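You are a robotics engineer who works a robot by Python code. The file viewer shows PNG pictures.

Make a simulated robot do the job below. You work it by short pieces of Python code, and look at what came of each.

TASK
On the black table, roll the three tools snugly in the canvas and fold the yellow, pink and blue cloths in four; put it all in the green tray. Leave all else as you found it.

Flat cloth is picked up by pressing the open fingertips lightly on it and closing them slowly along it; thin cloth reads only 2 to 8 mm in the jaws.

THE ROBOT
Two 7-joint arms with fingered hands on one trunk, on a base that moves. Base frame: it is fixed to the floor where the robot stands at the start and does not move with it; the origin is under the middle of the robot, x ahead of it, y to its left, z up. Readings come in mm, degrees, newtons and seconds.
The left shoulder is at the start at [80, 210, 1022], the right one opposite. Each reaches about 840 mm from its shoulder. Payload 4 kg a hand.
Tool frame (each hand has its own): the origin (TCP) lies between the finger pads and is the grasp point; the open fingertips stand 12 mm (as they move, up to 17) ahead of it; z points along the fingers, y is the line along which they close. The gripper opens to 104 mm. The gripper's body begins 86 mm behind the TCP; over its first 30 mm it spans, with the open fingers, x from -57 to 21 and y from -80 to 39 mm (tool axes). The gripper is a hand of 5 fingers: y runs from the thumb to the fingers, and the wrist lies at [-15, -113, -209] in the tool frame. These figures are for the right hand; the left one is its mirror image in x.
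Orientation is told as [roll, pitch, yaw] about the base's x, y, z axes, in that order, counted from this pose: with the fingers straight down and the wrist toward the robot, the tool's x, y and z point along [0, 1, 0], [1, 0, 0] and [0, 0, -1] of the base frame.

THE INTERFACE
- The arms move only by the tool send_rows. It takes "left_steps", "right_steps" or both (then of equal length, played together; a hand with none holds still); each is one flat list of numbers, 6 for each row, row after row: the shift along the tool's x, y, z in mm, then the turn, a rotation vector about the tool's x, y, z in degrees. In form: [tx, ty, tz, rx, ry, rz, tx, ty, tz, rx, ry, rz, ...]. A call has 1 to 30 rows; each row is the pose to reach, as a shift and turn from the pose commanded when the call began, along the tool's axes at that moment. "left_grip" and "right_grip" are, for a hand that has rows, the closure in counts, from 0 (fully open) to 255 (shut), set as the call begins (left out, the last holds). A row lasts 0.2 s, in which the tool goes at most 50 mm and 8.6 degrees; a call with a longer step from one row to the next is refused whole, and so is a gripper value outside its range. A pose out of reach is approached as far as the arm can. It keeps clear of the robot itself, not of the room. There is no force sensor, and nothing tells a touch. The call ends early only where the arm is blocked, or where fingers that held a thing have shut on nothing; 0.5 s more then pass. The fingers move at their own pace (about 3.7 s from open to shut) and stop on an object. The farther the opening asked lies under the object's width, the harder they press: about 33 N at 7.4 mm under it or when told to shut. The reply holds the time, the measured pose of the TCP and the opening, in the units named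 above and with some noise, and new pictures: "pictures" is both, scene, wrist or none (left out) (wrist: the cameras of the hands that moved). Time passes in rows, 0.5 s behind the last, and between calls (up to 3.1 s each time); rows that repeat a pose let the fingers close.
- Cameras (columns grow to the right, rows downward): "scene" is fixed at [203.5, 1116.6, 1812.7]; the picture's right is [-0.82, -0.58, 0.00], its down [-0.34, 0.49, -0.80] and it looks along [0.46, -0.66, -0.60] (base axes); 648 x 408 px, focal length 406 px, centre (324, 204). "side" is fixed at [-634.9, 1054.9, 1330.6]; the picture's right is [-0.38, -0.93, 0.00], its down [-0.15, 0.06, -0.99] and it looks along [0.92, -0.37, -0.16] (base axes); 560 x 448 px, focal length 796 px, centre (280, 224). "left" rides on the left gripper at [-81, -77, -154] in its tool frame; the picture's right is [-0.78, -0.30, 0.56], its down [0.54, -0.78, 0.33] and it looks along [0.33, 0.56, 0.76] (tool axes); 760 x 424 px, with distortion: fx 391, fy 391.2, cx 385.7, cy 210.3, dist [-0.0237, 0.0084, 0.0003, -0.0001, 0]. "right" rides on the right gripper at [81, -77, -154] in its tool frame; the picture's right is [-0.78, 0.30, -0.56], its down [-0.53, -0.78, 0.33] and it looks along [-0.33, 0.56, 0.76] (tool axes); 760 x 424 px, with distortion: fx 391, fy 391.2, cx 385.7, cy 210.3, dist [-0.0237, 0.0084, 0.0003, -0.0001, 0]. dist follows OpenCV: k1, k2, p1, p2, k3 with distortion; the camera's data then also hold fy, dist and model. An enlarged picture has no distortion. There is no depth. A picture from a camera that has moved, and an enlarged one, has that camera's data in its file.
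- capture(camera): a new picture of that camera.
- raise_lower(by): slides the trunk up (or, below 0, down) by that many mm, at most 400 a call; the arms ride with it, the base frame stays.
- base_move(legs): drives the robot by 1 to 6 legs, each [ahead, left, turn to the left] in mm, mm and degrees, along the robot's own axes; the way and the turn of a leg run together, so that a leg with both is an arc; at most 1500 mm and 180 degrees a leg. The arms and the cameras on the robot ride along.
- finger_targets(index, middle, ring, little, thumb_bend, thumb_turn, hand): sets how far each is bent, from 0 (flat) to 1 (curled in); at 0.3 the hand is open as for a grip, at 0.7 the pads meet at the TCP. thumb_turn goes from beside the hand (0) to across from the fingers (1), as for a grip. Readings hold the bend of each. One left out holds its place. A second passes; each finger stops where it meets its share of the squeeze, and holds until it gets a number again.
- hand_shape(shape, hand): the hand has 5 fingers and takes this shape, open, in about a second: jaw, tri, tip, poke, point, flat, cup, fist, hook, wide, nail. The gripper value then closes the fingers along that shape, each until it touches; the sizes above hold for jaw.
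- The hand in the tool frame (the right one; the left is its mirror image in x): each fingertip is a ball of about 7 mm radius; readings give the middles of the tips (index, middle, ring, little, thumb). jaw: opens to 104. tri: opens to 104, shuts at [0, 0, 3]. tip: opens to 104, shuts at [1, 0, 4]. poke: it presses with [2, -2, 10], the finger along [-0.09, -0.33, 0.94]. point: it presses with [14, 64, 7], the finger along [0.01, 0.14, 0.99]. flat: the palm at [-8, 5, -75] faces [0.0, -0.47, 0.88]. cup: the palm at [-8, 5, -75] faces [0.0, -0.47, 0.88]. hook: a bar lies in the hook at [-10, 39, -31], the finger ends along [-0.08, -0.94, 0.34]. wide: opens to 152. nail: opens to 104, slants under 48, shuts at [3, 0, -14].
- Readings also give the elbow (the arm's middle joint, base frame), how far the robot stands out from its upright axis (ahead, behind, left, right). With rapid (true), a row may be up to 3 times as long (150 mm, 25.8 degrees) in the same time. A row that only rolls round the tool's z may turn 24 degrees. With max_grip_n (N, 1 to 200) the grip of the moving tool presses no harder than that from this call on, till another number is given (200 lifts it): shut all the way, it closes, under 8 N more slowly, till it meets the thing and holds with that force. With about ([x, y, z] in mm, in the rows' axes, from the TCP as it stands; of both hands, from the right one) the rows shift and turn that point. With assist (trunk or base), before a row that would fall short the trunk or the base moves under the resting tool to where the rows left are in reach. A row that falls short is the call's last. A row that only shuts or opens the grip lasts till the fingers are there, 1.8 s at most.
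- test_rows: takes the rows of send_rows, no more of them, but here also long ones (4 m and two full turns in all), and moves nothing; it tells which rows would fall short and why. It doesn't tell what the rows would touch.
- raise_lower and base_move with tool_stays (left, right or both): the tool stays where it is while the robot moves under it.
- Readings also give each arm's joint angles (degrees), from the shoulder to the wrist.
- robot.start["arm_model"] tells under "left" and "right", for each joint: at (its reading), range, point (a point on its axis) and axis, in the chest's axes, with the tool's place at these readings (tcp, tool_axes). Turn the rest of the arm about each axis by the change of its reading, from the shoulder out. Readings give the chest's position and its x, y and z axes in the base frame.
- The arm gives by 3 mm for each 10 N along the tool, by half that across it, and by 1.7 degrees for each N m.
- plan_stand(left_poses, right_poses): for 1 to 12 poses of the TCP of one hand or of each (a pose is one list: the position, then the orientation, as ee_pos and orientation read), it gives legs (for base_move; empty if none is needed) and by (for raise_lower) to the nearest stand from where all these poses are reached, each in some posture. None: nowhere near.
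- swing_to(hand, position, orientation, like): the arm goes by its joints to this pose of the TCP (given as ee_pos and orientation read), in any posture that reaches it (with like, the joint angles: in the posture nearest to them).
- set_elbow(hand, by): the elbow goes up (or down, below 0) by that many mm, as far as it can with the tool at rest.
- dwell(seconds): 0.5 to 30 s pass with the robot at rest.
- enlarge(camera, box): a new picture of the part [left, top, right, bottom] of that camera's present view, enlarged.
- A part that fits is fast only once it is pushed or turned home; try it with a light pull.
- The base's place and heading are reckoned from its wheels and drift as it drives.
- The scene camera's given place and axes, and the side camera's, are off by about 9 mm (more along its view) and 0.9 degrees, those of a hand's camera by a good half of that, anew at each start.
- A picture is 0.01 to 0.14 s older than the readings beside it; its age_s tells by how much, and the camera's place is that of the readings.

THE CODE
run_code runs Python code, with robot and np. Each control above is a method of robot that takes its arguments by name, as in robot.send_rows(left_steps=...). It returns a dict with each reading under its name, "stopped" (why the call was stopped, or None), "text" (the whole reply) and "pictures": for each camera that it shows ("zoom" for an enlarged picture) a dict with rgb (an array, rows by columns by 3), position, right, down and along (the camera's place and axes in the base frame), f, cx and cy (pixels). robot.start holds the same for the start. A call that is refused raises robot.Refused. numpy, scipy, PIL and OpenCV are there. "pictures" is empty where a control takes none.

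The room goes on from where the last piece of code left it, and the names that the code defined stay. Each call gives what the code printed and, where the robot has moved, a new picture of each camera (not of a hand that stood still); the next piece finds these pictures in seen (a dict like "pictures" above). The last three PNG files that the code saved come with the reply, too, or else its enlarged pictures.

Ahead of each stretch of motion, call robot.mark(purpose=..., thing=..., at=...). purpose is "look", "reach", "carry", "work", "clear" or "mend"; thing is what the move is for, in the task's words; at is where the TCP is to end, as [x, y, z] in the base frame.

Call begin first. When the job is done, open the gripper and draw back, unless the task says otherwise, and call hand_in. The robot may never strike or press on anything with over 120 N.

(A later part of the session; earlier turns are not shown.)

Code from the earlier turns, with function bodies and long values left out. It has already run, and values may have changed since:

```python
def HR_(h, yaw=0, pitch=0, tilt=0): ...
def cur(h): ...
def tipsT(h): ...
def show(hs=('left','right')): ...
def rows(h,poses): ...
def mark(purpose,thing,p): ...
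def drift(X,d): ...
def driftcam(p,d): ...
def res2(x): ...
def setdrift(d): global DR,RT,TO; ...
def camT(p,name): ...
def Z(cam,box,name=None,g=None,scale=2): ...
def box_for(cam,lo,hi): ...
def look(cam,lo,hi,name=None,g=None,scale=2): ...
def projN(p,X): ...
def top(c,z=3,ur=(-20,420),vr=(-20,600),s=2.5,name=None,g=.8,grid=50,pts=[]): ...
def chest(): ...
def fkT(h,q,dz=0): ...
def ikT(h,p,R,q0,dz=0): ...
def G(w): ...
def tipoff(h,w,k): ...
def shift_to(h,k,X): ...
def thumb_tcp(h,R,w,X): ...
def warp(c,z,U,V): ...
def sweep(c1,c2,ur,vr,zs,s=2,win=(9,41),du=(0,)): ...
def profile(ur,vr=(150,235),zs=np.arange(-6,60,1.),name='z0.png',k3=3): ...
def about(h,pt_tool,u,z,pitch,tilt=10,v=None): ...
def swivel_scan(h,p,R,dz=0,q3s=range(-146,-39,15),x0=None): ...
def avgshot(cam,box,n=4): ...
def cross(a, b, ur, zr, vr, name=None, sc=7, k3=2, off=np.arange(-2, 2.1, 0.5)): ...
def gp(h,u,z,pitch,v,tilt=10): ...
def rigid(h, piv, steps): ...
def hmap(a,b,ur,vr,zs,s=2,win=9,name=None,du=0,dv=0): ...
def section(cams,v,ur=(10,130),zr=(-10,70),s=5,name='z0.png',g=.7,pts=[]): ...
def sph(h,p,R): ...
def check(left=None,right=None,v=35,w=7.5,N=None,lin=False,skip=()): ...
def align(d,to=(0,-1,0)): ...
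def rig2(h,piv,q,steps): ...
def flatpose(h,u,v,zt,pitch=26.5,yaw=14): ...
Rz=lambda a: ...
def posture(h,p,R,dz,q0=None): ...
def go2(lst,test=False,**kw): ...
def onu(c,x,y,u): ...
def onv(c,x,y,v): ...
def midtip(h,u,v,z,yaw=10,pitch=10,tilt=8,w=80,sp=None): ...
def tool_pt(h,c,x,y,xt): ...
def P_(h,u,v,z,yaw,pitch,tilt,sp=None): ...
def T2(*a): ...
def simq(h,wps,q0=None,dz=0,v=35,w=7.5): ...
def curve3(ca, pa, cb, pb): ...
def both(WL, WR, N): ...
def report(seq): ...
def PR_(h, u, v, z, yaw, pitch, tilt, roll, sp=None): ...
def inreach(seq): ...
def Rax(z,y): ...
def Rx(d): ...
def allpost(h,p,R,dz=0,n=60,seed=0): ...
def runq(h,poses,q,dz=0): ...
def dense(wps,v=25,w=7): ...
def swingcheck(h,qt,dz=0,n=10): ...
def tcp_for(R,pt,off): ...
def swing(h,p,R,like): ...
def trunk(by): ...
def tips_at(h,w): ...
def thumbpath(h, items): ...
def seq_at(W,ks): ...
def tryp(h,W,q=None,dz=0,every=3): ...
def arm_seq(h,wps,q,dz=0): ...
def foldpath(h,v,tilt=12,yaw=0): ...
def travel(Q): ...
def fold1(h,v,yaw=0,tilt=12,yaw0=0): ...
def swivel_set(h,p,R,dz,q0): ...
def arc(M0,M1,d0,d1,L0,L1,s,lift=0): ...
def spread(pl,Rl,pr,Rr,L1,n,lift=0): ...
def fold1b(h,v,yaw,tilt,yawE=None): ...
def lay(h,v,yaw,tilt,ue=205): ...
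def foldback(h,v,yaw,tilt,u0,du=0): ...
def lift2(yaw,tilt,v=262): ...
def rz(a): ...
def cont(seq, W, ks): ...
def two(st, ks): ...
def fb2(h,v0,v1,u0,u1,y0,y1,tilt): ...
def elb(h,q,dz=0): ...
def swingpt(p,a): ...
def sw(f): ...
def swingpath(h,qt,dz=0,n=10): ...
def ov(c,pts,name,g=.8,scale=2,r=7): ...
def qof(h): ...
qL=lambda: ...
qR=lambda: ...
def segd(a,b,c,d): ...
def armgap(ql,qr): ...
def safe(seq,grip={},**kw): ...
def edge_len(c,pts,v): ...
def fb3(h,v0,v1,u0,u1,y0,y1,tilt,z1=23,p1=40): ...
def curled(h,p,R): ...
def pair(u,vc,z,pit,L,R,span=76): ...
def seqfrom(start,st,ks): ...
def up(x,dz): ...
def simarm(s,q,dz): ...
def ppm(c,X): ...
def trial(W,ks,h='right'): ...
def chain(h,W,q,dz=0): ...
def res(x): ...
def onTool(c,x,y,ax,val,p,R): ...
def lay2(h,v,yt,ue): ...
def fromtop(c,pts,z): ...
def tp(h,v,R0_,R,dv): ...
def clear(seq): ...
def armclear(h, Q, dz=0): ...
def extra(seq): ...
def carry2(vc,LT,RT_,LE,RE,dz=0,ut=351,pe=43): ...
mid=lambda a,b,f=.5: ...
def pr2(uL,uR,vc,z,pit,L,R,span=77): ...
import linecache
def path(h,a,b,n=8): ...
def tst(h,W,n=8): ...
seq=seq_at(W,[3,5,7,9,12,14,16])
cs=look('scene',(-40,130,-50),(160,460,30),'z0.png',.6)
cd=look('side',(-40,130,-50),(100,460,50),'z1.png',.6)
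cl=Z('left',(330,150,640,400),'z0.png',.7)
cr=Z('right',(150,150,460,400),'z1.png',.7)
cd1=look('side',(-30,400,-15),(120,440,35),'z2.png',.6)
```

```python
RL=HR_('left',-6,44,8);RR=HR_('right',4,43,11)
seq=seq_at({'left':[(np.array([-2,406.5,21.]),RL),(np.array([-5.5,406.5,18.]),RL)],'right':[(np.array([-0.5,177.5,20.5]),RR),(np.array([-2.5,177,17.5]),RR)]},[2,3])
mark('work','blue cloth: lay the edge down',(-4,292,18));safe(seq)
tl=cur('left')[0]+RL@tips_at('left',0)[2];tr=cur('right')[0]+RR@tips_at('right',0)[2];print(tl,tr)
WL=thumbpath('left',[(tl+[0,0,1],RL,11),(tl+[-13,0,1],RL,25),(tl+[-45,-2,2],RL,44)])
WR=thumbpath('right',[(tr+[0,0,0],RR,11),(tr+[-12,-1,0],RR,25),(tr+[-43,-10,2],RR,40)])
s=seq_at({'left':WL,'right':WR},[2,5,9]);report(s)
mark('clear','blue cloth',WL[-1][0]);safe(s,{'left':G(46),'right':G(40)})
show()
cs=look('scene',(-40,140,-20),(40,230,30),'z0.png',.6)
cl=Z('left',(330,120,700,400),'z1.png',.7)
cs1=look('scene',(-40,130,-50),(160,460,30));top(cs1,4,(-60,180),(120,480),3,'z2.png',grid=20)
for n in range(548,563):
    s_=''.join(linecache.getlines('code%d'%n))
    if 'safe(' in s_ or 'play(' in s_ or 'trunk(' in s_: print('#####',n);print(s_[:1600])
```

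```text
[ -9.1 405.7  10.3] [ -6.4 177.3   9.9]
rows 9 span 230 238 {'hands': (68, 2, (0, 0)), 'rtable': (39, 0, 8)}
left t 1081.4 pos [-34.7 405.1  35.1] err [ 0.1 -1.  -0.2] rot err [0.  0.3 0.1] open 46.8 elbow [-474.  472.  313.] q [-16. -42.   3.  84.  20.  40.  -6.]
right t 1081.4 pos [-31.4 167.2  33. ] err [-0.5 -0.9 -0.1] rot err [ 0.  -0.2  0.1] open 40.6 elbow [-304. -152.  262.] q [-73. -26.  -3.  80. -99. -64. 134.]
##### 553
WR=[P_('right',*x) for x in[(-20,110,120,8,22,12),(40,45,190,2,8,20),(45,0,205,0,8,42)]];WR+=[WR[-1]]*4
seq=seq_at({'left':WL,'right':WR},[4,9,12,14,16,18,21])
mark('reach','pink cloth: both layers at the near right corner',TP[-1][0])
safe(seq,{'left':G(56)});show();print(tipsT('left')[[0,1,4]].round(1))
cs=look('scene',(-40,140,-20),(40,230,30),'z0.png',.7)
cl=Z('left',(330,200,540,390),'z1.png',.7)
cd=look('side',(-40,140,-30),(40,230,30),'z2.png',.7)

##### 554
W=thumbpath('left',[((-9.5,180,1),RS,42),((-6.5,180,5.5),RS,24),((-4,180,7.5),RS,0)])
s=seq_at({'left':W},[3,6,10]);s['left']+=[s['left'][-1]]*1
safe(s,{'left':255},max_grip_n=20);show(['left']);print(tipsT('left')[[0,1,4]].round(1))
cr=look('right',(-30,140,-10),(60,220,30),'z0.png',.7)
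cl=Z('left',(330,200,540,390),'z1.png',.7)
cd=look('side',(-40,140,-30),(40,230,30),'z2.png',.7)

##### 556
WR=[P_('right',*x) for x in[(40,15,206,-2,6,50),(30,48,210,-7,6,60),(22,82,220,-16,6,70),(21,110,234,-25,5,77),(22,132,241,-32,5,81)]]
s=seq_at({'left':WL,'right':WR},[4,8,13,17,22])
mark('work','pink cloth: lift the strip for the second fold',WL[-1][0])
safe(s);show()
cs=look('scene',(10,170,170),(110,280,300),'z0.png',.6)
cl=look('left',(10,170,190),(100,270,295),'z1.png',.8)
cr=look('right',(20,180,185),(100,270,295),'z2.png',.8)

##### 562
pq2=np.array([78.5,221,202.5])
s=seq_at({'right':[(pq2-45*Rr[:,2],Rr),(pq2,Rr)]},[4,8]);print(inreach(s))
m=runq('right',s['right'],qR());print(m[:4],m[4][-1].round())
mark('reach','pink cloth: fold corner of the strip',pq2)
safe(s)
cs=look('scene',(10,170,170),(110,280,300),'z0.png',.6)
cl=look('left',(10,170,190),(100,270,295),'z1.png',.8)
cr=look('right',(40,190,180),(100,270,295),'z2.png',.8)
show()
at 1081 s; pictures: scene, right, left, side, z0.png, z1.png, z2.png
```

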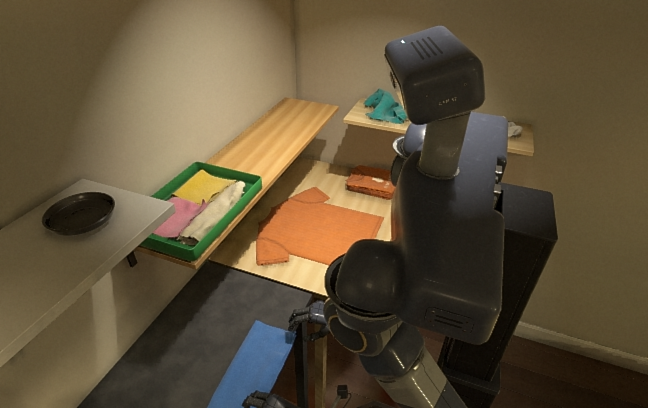

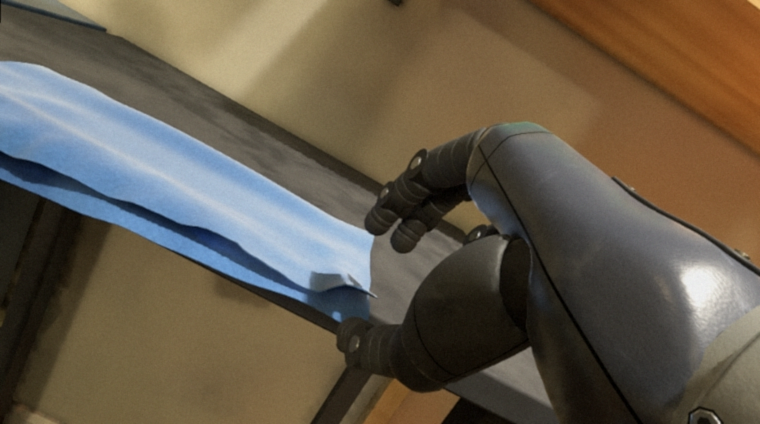

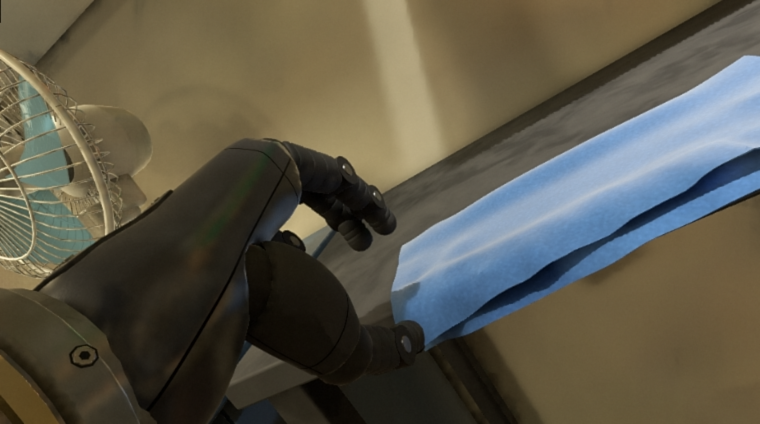

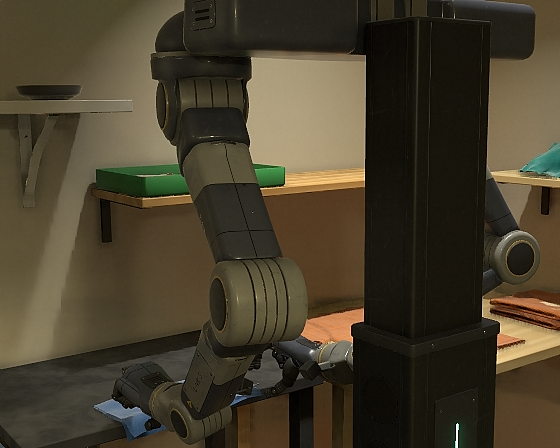

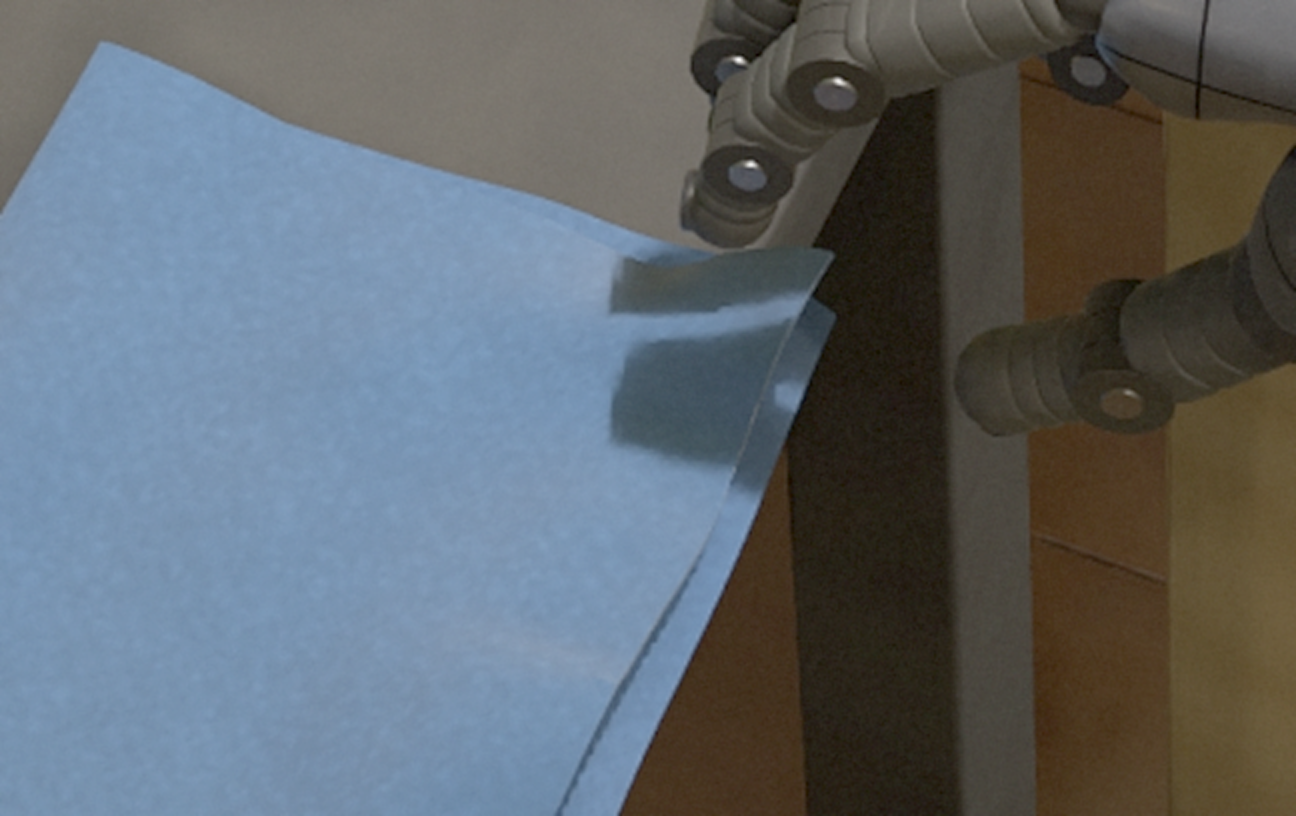

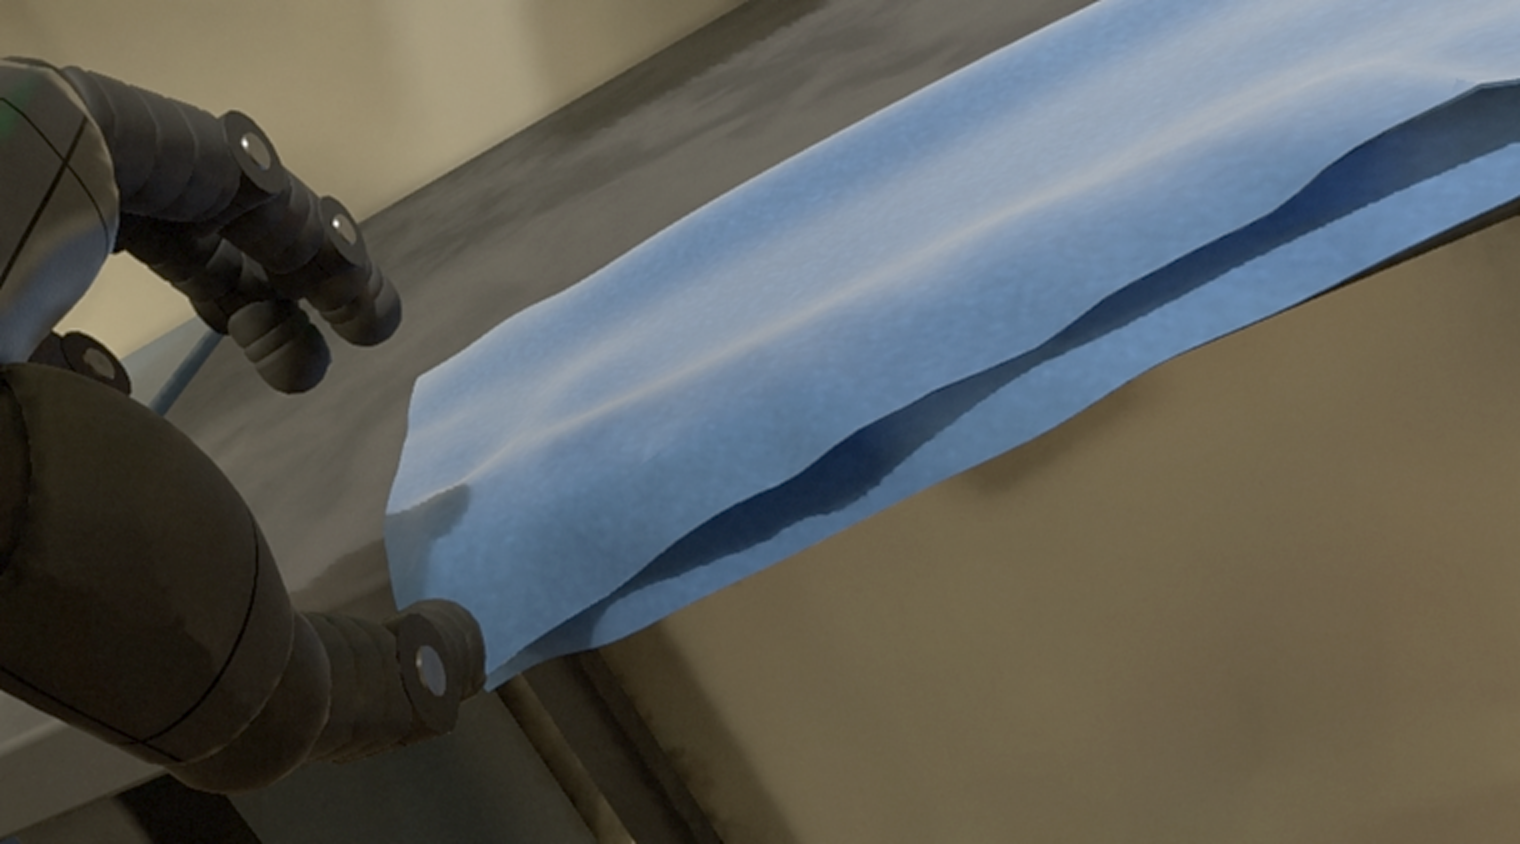

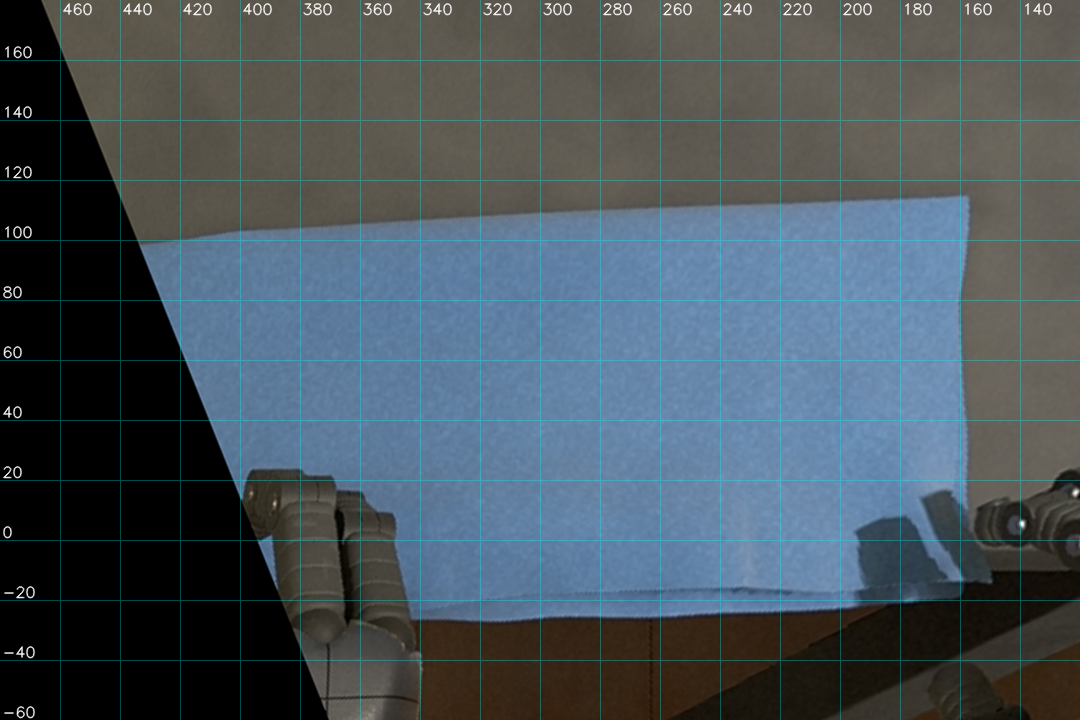

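```python
cr=look('right',(-40,140,-20),(30,230,30),'z1.png',.7)
cs=look('scene',(-40,140,-20),(40,230,30),'z0.png',.6)
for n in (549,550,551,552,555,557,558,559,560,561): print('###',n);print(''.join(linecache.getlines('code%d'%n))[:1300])
```

```text
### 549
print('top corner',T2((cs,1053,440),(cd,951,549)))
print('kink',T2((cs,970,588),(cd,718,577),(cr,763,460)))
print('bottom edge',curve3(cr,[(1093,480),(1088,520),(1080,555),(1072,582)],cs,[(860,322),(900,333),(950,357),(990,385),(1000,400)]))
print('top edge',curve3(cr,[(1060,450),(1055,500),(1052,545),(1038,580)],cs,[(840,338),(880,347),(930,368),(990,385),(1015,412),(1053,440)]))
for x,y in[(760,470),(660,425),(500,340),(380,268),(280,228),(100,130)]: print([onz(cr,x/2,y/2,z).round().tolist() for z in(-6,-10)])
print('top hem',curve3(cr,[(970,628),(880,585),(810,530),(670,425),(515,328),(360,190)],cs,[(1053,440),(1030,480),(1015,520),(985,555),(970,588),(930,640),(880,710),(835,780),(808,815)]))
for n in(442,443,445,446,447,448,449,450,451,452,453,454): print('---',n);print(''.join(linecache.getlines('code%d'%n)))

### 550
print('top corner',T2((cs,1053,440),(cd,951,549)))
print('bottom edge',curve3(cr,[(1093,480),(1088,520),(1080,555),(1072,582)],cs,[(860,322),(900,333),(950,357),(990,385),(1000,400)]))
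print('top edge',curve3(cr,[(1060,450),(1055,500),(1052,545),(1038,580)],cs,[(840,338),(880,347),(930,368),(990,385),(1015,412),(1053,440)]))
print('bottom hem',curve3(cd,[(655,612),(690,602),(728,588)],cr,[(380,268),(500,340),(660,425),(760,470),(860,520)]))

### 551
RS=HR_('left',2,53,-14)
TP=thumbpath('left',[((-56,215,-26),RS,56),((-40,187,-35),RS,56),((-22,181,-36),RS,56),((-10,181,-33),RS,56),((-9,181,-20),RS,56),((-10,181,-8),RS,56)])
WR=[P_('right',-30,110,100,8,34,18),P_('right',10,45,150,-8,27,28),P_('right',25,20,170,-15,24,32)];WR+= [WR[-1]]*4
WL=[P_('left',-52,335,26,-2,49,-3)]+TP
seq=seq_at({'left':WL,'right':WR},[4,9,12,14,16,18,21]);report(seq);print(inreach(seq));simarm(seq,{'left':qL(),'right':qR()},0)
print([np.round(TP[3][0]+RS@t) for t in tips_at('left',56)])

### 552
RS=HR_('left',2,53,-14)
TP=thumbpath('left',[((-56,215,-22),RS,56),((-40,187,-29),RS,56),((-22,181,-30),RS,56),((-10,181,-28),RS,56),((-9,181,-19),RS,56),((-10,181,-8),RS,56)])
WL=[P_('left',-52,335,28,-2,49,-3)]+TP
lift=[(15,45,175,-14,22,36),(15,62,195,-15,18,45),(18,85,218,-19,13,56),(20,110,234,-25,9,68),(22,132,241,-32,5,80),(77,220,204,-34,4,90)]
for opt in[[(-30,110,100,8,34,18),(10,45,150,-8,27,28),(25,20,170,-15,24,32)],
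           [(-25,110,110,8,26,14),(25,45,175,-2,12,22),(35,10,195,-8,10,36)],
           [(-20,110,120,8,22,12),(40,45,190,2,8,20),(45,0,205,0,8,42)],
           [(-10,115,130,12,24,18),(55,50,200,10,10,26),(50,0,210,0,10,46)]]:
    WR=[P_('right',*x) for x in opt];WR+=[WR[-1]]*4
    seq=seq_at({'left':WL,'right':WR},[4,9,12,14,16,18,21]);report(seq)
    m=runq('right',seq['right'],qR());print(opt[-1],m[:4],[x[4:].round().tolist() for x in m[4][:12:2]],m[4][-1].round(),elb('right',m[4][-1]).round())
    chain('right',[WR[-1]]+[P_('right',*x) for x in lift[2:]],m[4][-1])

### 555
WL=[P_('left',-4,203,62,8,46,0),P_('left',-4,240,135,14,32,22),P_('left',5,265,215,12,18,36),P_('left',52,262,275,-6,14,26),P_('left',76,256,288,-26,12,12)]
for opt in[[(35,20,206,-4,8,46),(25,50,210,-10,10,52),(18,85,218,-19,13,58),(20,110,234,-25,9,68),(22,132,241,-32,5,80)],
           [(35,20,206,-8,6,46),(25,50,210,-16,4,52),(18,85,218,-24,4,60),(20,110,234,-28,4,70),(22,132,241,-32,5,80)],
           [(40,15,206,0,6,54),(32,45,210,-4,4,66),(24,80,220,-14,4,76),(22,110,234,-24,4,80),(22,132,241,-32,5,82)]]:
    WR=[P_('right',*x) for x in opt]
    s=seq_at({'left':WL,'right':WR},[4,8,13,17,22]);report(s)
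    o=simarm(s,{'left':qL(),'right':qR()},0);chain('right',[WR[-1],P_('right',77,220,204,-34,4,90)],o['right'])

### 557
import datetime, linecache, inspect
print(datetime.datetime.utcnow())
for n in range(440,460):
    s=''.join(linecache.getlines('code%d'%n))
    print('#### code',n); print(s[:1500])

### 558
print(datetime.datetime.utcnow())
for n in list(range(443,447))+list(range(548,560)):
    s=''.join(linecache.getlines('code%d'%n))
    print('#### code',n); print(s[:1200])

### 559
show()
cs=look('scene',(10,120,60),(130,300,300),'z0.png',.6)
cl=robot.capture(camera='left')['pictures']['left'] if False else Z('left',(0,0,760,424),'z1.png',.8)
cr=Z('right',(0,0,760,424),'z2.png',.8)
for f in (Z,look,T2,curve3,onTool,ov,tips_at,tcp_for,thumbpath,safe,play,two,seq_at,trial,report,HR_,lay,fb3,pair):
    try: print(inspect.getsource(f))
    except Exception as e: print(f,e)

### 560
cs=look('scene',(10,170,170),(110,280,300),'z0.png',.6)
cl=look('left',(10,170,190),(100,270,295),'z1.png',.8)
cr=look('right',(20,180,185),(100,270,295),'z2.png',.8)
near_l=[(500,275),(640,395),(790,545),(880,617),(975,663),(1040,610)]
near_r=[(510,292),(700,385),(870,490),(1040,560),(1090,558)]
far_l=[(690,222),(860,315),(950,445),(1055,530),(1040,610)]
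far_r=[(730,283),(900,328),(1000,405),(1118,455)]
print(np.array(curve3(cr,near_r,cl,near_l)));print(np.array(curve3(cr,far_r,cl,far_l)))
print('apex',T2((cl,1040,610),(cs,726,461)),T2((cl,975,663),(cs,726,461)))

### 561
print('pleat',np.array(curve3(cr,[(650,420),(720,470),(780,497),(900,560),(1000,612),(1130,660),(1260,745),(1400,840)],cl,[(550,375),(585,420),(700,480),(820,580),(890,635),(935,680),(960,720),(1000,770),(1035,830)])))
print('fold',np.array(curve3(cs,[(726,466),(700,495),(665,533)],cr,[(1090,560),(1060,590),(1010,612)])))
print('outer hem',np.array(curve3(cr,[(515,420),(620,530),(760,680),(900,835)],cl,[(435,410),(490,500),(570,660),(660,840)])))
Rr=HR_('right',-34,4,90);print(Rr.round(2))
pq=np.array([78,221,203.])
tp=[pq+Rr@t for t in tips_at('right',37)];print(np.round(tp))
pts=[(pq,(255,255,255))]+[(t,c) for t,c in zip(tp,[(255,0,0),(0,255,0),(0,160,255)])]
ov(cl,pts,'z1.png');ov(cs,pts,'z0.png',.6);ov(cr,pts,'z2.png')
at 1081 s; pictures: z1.png, z0.png
```

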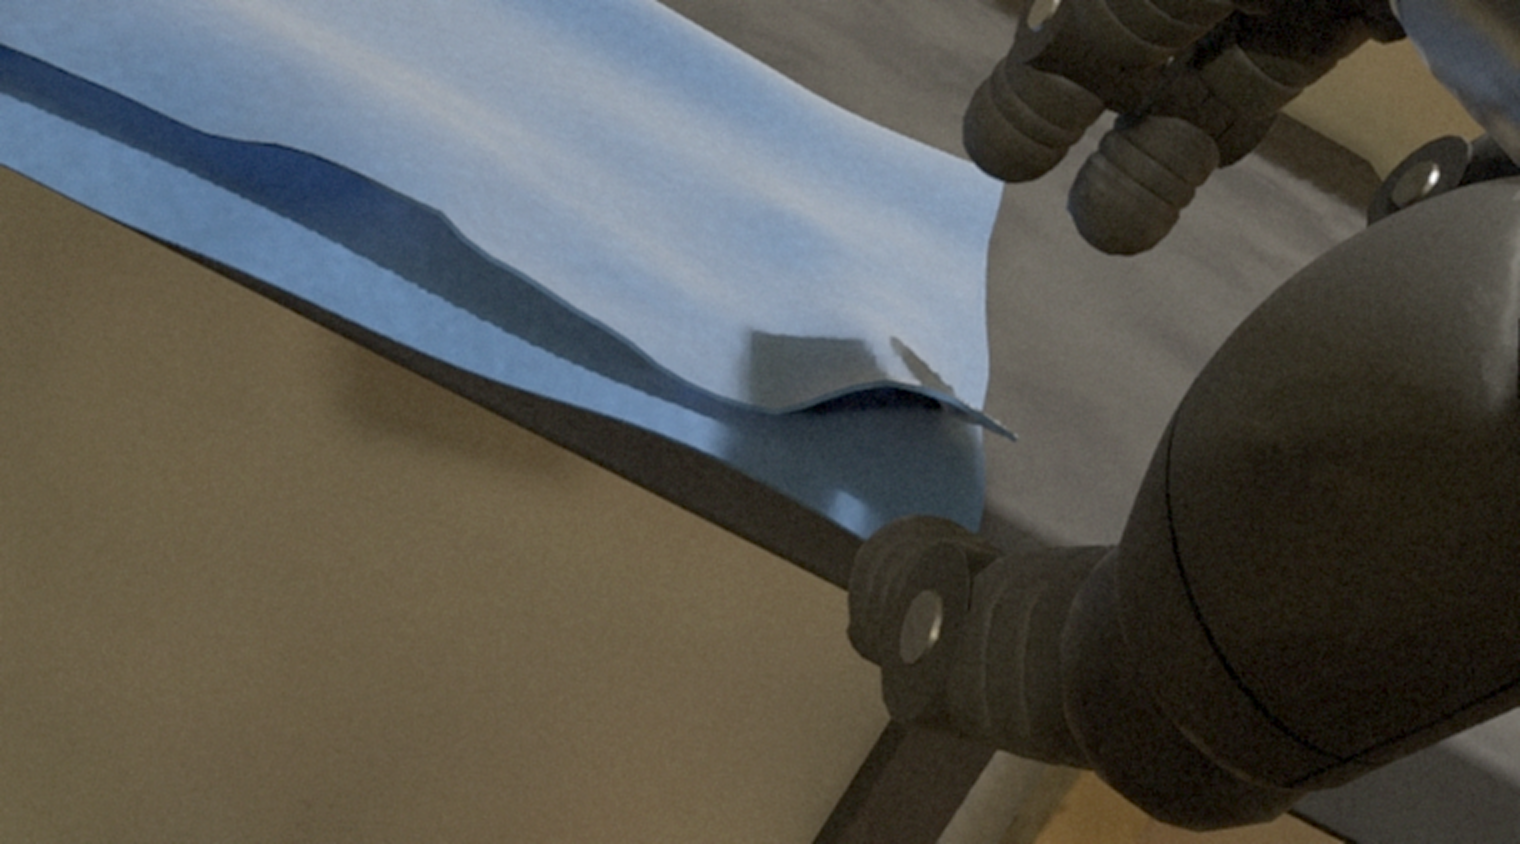

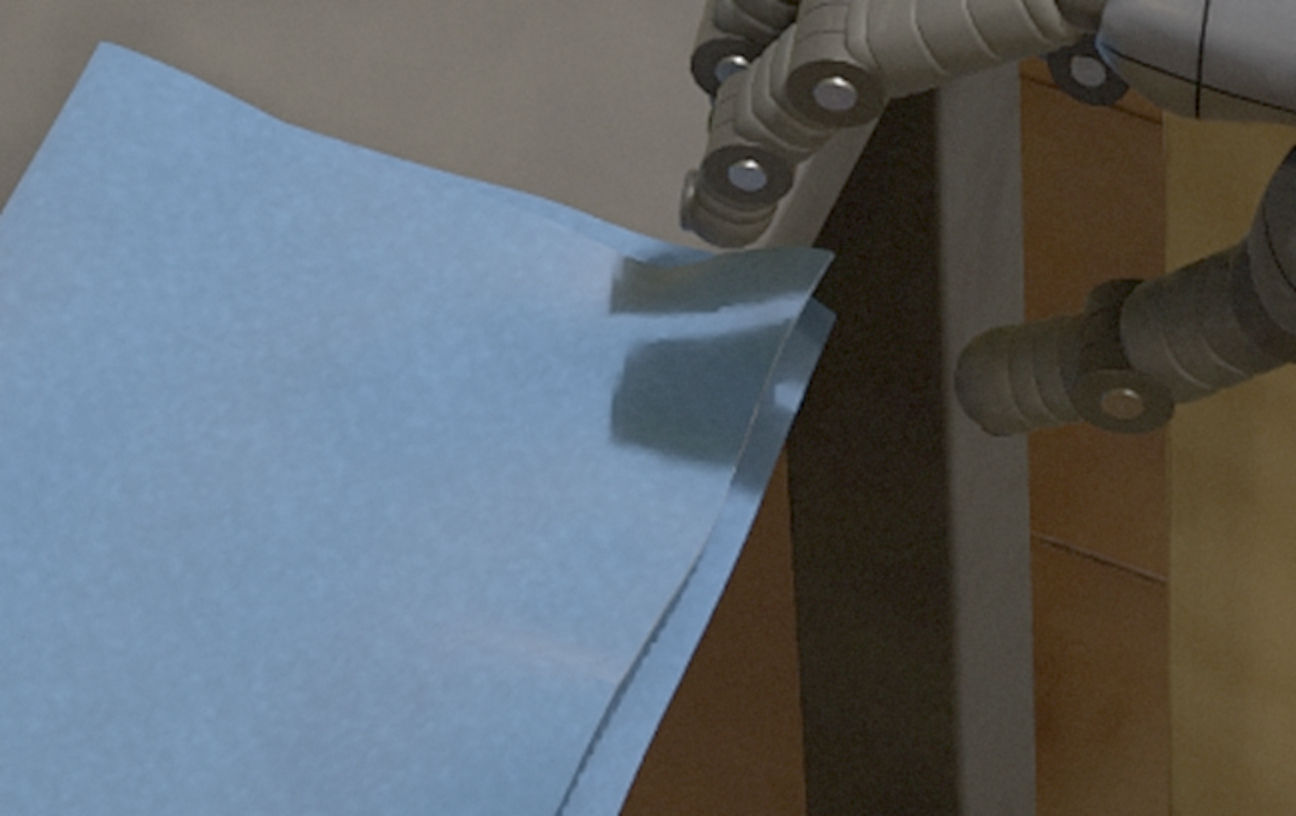

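```python
print('top corner',T2((cs,833,255),(cr,1018,437)))
print('top hem',curve3(cr,[(950,400),(885,385),(800,408),(740,405),(650,355),(440,213),(270,143)],cs,[(833,255),(805,300),(770,380),(735,470),(700,555),(660,625),(620,690),(560,812)]))
print('bottom hem',curve3(cr,[(860,535),(740,465),(600,412),(480,375),(300,300)],cs,[(836,316),(800,405),(760,500),(715,610),(670,715),(622,812)]))
print('bottom side',curve3(cr,[(980,528),(983,480),(982,430)],cs,[(620,232),(660,243),(710,252),(760,272),(815,298),(836,316)]))
RS=HR_('left',2,53,-14)
TP=thumbpath('left',[((-56,215,-22),RS,56),((-40,185,-29),RS,56),((-22,179,-30),RS,56),((-10,179,-28),RS,56),((-9,179,-19),RS,56),((-10,179,-8),RS,56)])
WL=[P_('left',-52,335,28,-2,49,-3)]+TP
WR=[P_('right',*x) for x in[(-20,110,120,8,22,12),(40,45,190,2,8,20),(45,0,205,0,8,42)]];WR+=[WR[-1]]*4
seq=seq_at({'left':WL,'right':WR},[4,9,12,14,16,18,21]);report(seq);print(inreach(seq));o=simarm(seq,{'left':qL(),'right':qR()},0)
m=runq('right',seq['right'],qR());print([x[4:].round().tolist() for x in m[4][:12:2]])
chain('right',[WR[-1]]+[P_('right',*x) for x in[(40,15,206,-2,6,50),(30,48,210,-7,6,60),(22,82,220,-16,6,70),(21,110,234,-25,5,77),(22,132,241,-32,5,81),(78,221,203,-34,4,90)]],o['right'])
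chain('left',[WL[-1]]+[P_('left',*x) for x in[(-4,203,62,8,46,0),(-4,240,135,14,32,22),(5,265,215,12,18,36),(52,262,275,-6,14,26),(76,256,288,-26,12,12)]],o['left'])
```

```text
top corner (array([-18.2, 158.9,  17.1]), [0.2, 0.2])
top hem [[-17.6, 168.7, 16.9, 0.1], [-17.4, 176.8, 14.5, 0.0], [-15.8, 184.5, 5.6, 0.1], [-15.6, 191.2, 2.2, 0.1], [-17.0, 204.4, 3.2, 0.0], [-17.4, 234.8, 7.6, 0.1], [-17.6, 256.1, 5.9, 0.4]]
bottom hem [[-17.4, 169.8, -5.5, 0.0], [-19.5, 187.8, -3.3, 0.0], [-20.6, 206.3, -4.8, 0.0], [-21.0, 221.3, -7.4, 0.0], [-21.4, 244.2, -9.0, 0.1]]
bottom side [[-9.3, 154.9, -1.2, 0.0], [-5.4, 157.1, 3.3, 0.0], [-3.5, 160.5, 8.8, 0.0]]
rows 21 span 239 282 {'hands': (83, 0, (0, 0)), 'ltable': (31, 14, 9)}
True
   left (24, np.float64(0.0), 75, 8) [ 53. -32. -65.  46.  15.  68. -44.] [-381.  289.  273.]
   right (2, np.float64(0.0), 344, 31) [-69. -58.  61. 114.  91. -30.  -0.] [-371. -244.  370.]
[[-92.0, -56.0, 126.0], [-69.0, -45.0, 106.0], [-41.0, -43.0, 94.0], [-16.0, -42.0, 91.0], [15.0, -39.0, 71.0], [67.0, -23.0, 24.0]]
   (10, np.float64(0.0), 368, 4) [-66. -54.  59. 112.  98. -32.  -5.] [-380. -227.  352.]
   (15, np.float64(0.0), 328, 5) [-56. -48.  49. 112. 104. -30. -11.] [-405. -191.  330.]
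   (20, np.float64(0.0), 270, 9) [-39. -43.  32. 115. 111. -23. -22.] [-438. -139.  315.]
   (23, np.float64(0.0), 211, 10) [-21. -41.  13. 116. 118. -18. -35.] [-463.  -81.  309.]
   (24, np.float64(0.0), 143, 10) [ -0. -42.  -5. 116. 124. -18. -50.] [-479.  -13.  312.]
   (27, np.float64(0.0), 80, 7) [ 32. -31. -37.  93. 137. -26. -72.] [-415.   71.  275.]
   (30, np.float64(0.0), 68, 14) [ 16. -36. -37.  81.  14.  36. -31.] [-452.  369.  289.]
   (29, np.float64(0.0), 115, 14) [-38. -37.   7. 111.  29.  -3.  -6.] [-424.  530.  295.]
   (21, np.float64(0.0), 270, 9) [-52. -35.  36. 125.  52. -36.   2.] [-392.  551.  287.]
   (12, np.float64(0.0), 233, 16) [-47.  -9.  23. 135.  -2. -70.  37.] [-317.  453.  229.]
   (13, np.float64(0.0), 235, 12) [-56.  16.  14. 122. -43. -98.  48.] [-237.  359.  229.]
at 1081 s; pictures: scene, side
```

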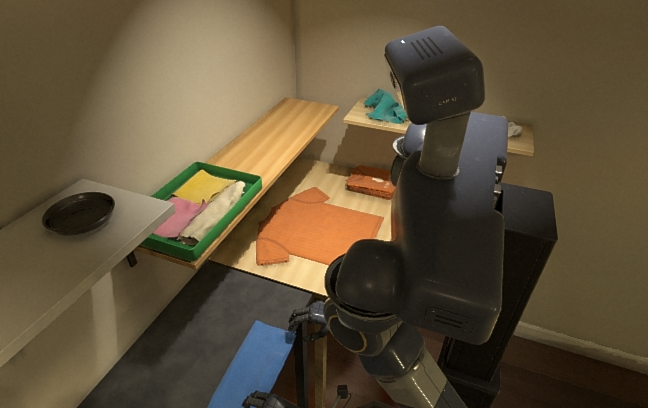

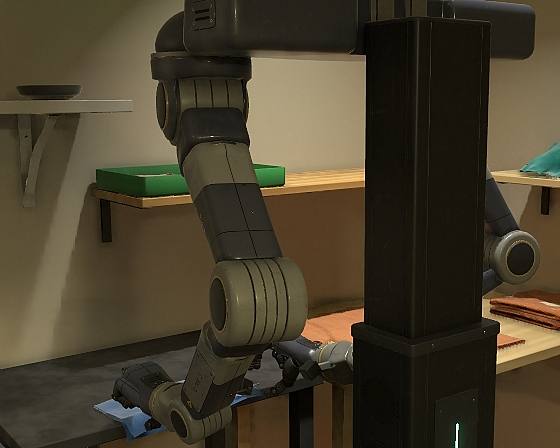

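```python
mark('reach','blue cloth: both layers at the near right corner',TP[-1][0])
safe(seq,{'left':G(56)});show();print(tipsT('left')[[0,1,4]].round(1))
cs=look('scene',(-40,140,-20),(40,230,30),'z0.png',.6)
cl=Z('left',(330,200,540,390),'z1.png',.6)
cd=look('side',(-40,140,-30),(40,230,30),'z2.png',.6)
```

```text
left t 1087.2 pos [  9.1 176.9  22.9] err [-0.2 -0.7  0.4] rot err [-0.2  0.4 -0.1] open 55.4 elbow [-371.  328.  253.] q [ 47. -26. -76.  47.  35.  71. -51.]
right t 1087.2 pos [ 44.8  -0.9 205.1] err [-0.2 -0.9  0.1] rot err [ 0.1 -0.   0. ] open 40.6 elbow [-356. -268.  405.] q [-73. -65.  57. 114.  98. -22.  -3.]
[[ 34.2 168.1  47.3]
 [ 32.9 185.9  50.3]
 [-10.  178.1  -7.2]]
at 1087 s; pictures: scene, right, left, side, z0.png, z1.png, z2.png
```

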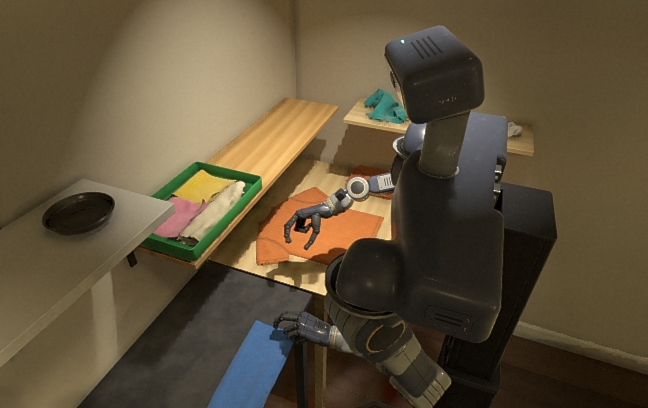

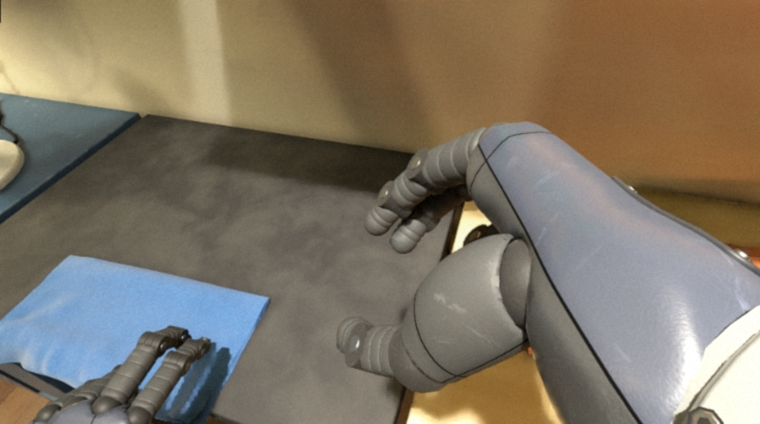

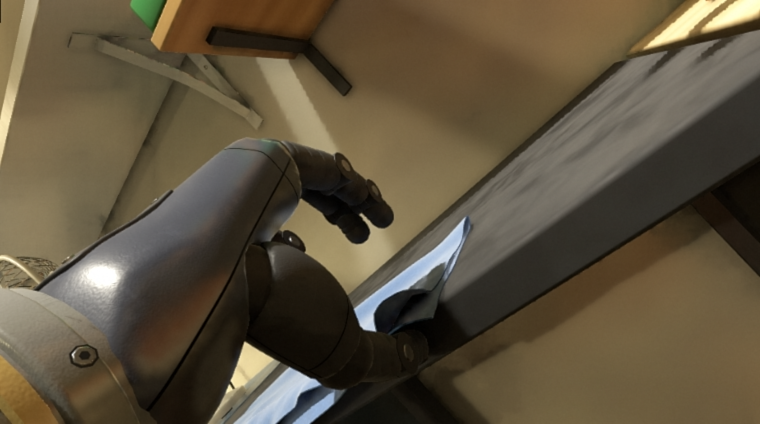

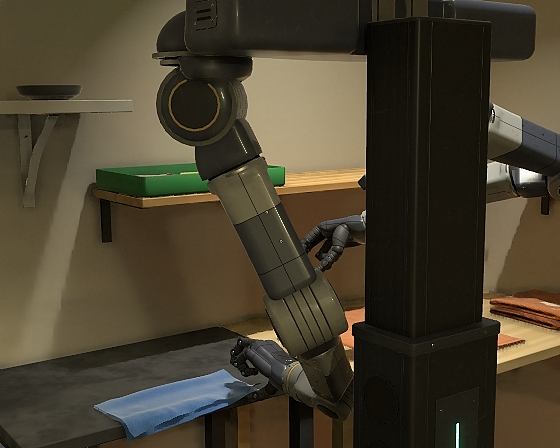

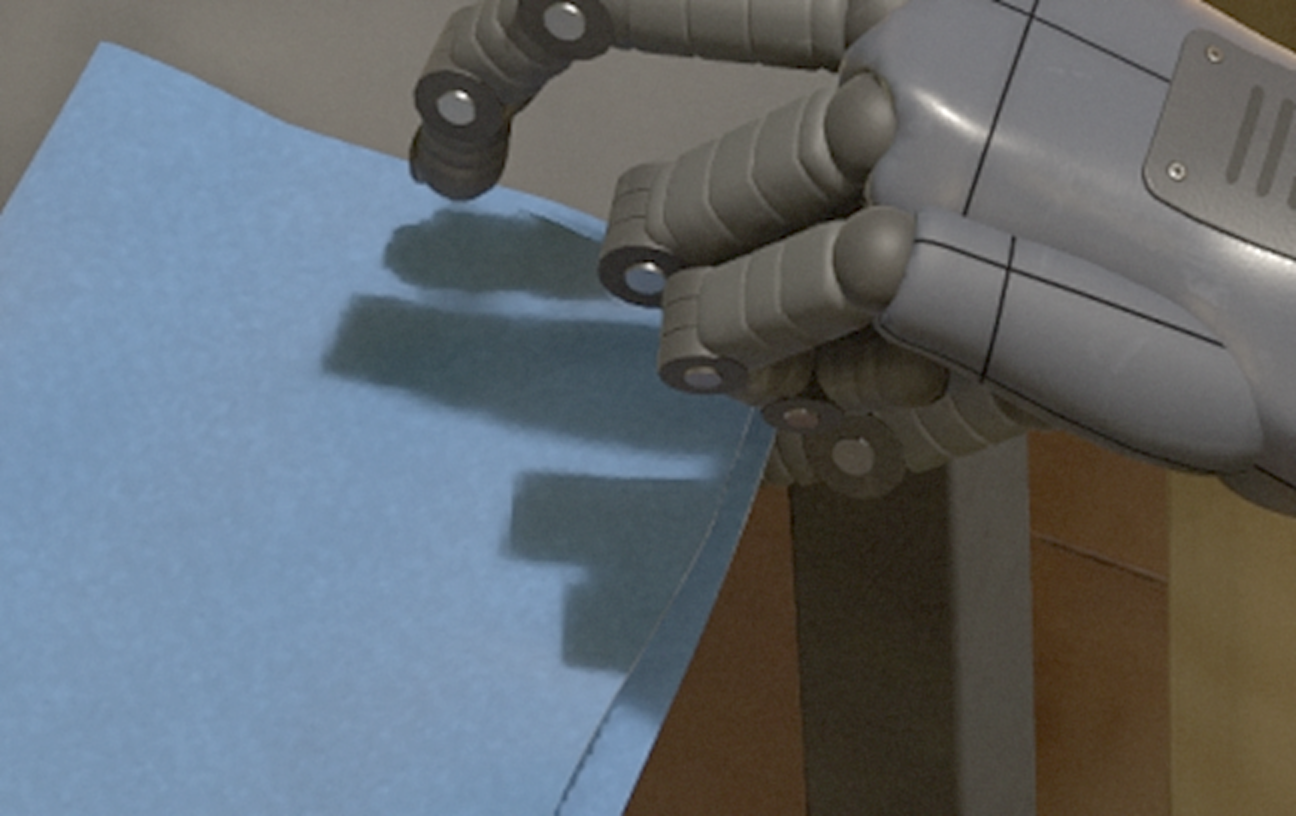

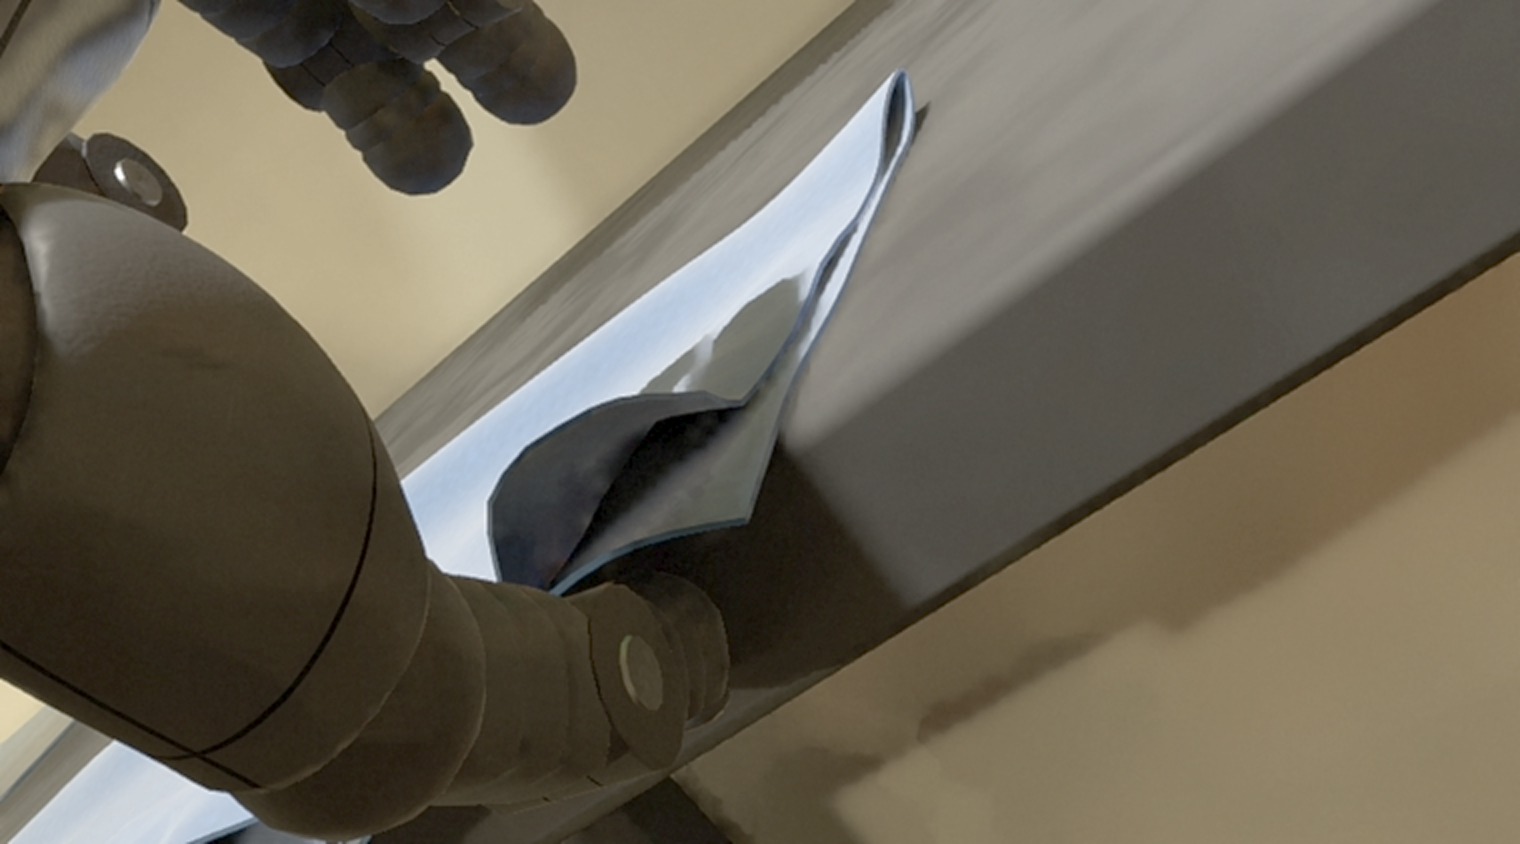

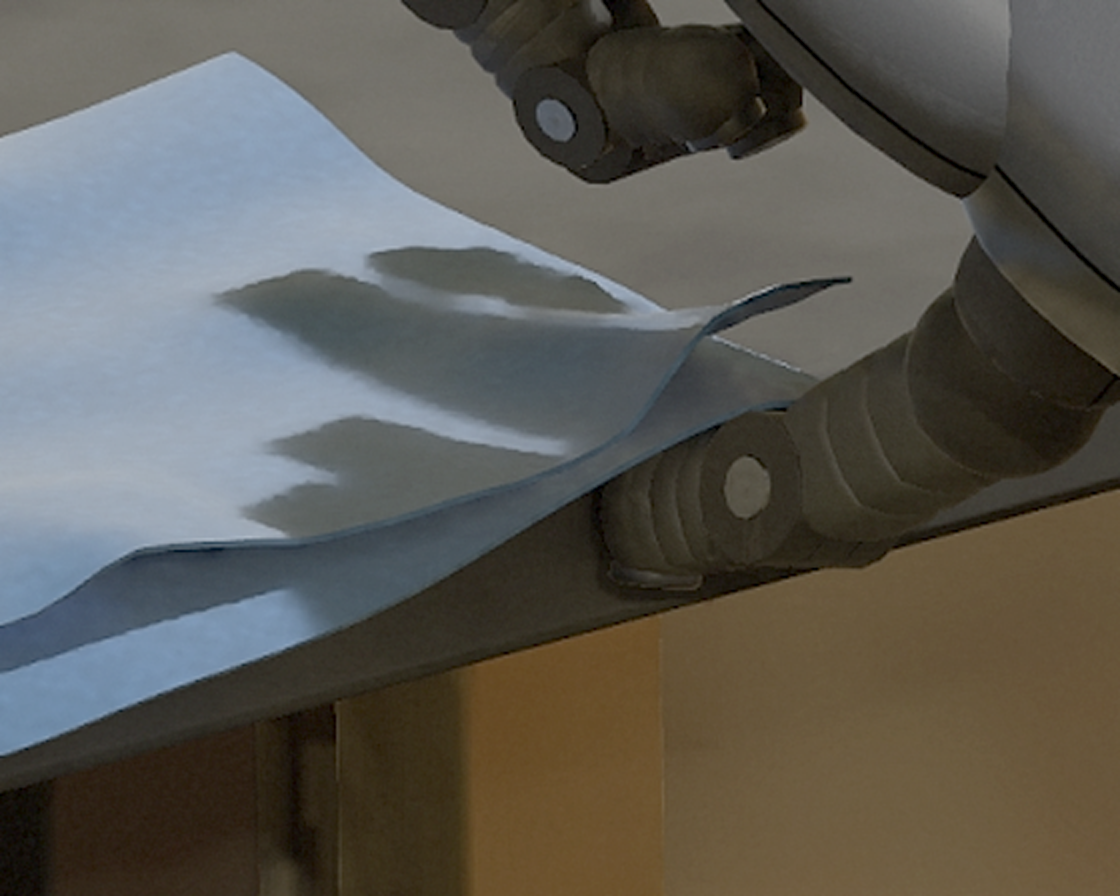

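```python
W=thumbpath('left',[((-9.5,178.5,1),RS,42),((-6.5,178.5,5.5),RS,24),((-3.5,178.5,7.5),RS,0)])
s=seq_at({'left':W},[3,6,10]);s['left']+=[s['left'][-1]]*1
safe(s,{'left':255},max_grip_n=20);show(['left']);print(tipsT('left')[[0,1,4]].round(1))
cr=look('right',(-30,140,-10),(60,220,30),'z0.png',.6)
cl=Z('left',(330,200,540,390),'z1.png',.6)
cd=look('side',(-40,140,-30),(40,230,30),'z2.png',.6)
```

```text
left t 1089.9 pos [ -1.4 176.7  16.7] err [-0.4 -1.   1.1] rot err [-0.2  0.3 -0.1] open 0.6 elbow [-368.  333.  251.] q [ 46. -24. -79.  45.  38.  74. -51.]
[[  1.1 169.2  13.6]
 [ -1.3 186.2  16.9]
 [ -7.7 177.2   3.4]]
at 1091 s; pictures: scene, left, side, z0.png, z1.png, z2.png
```

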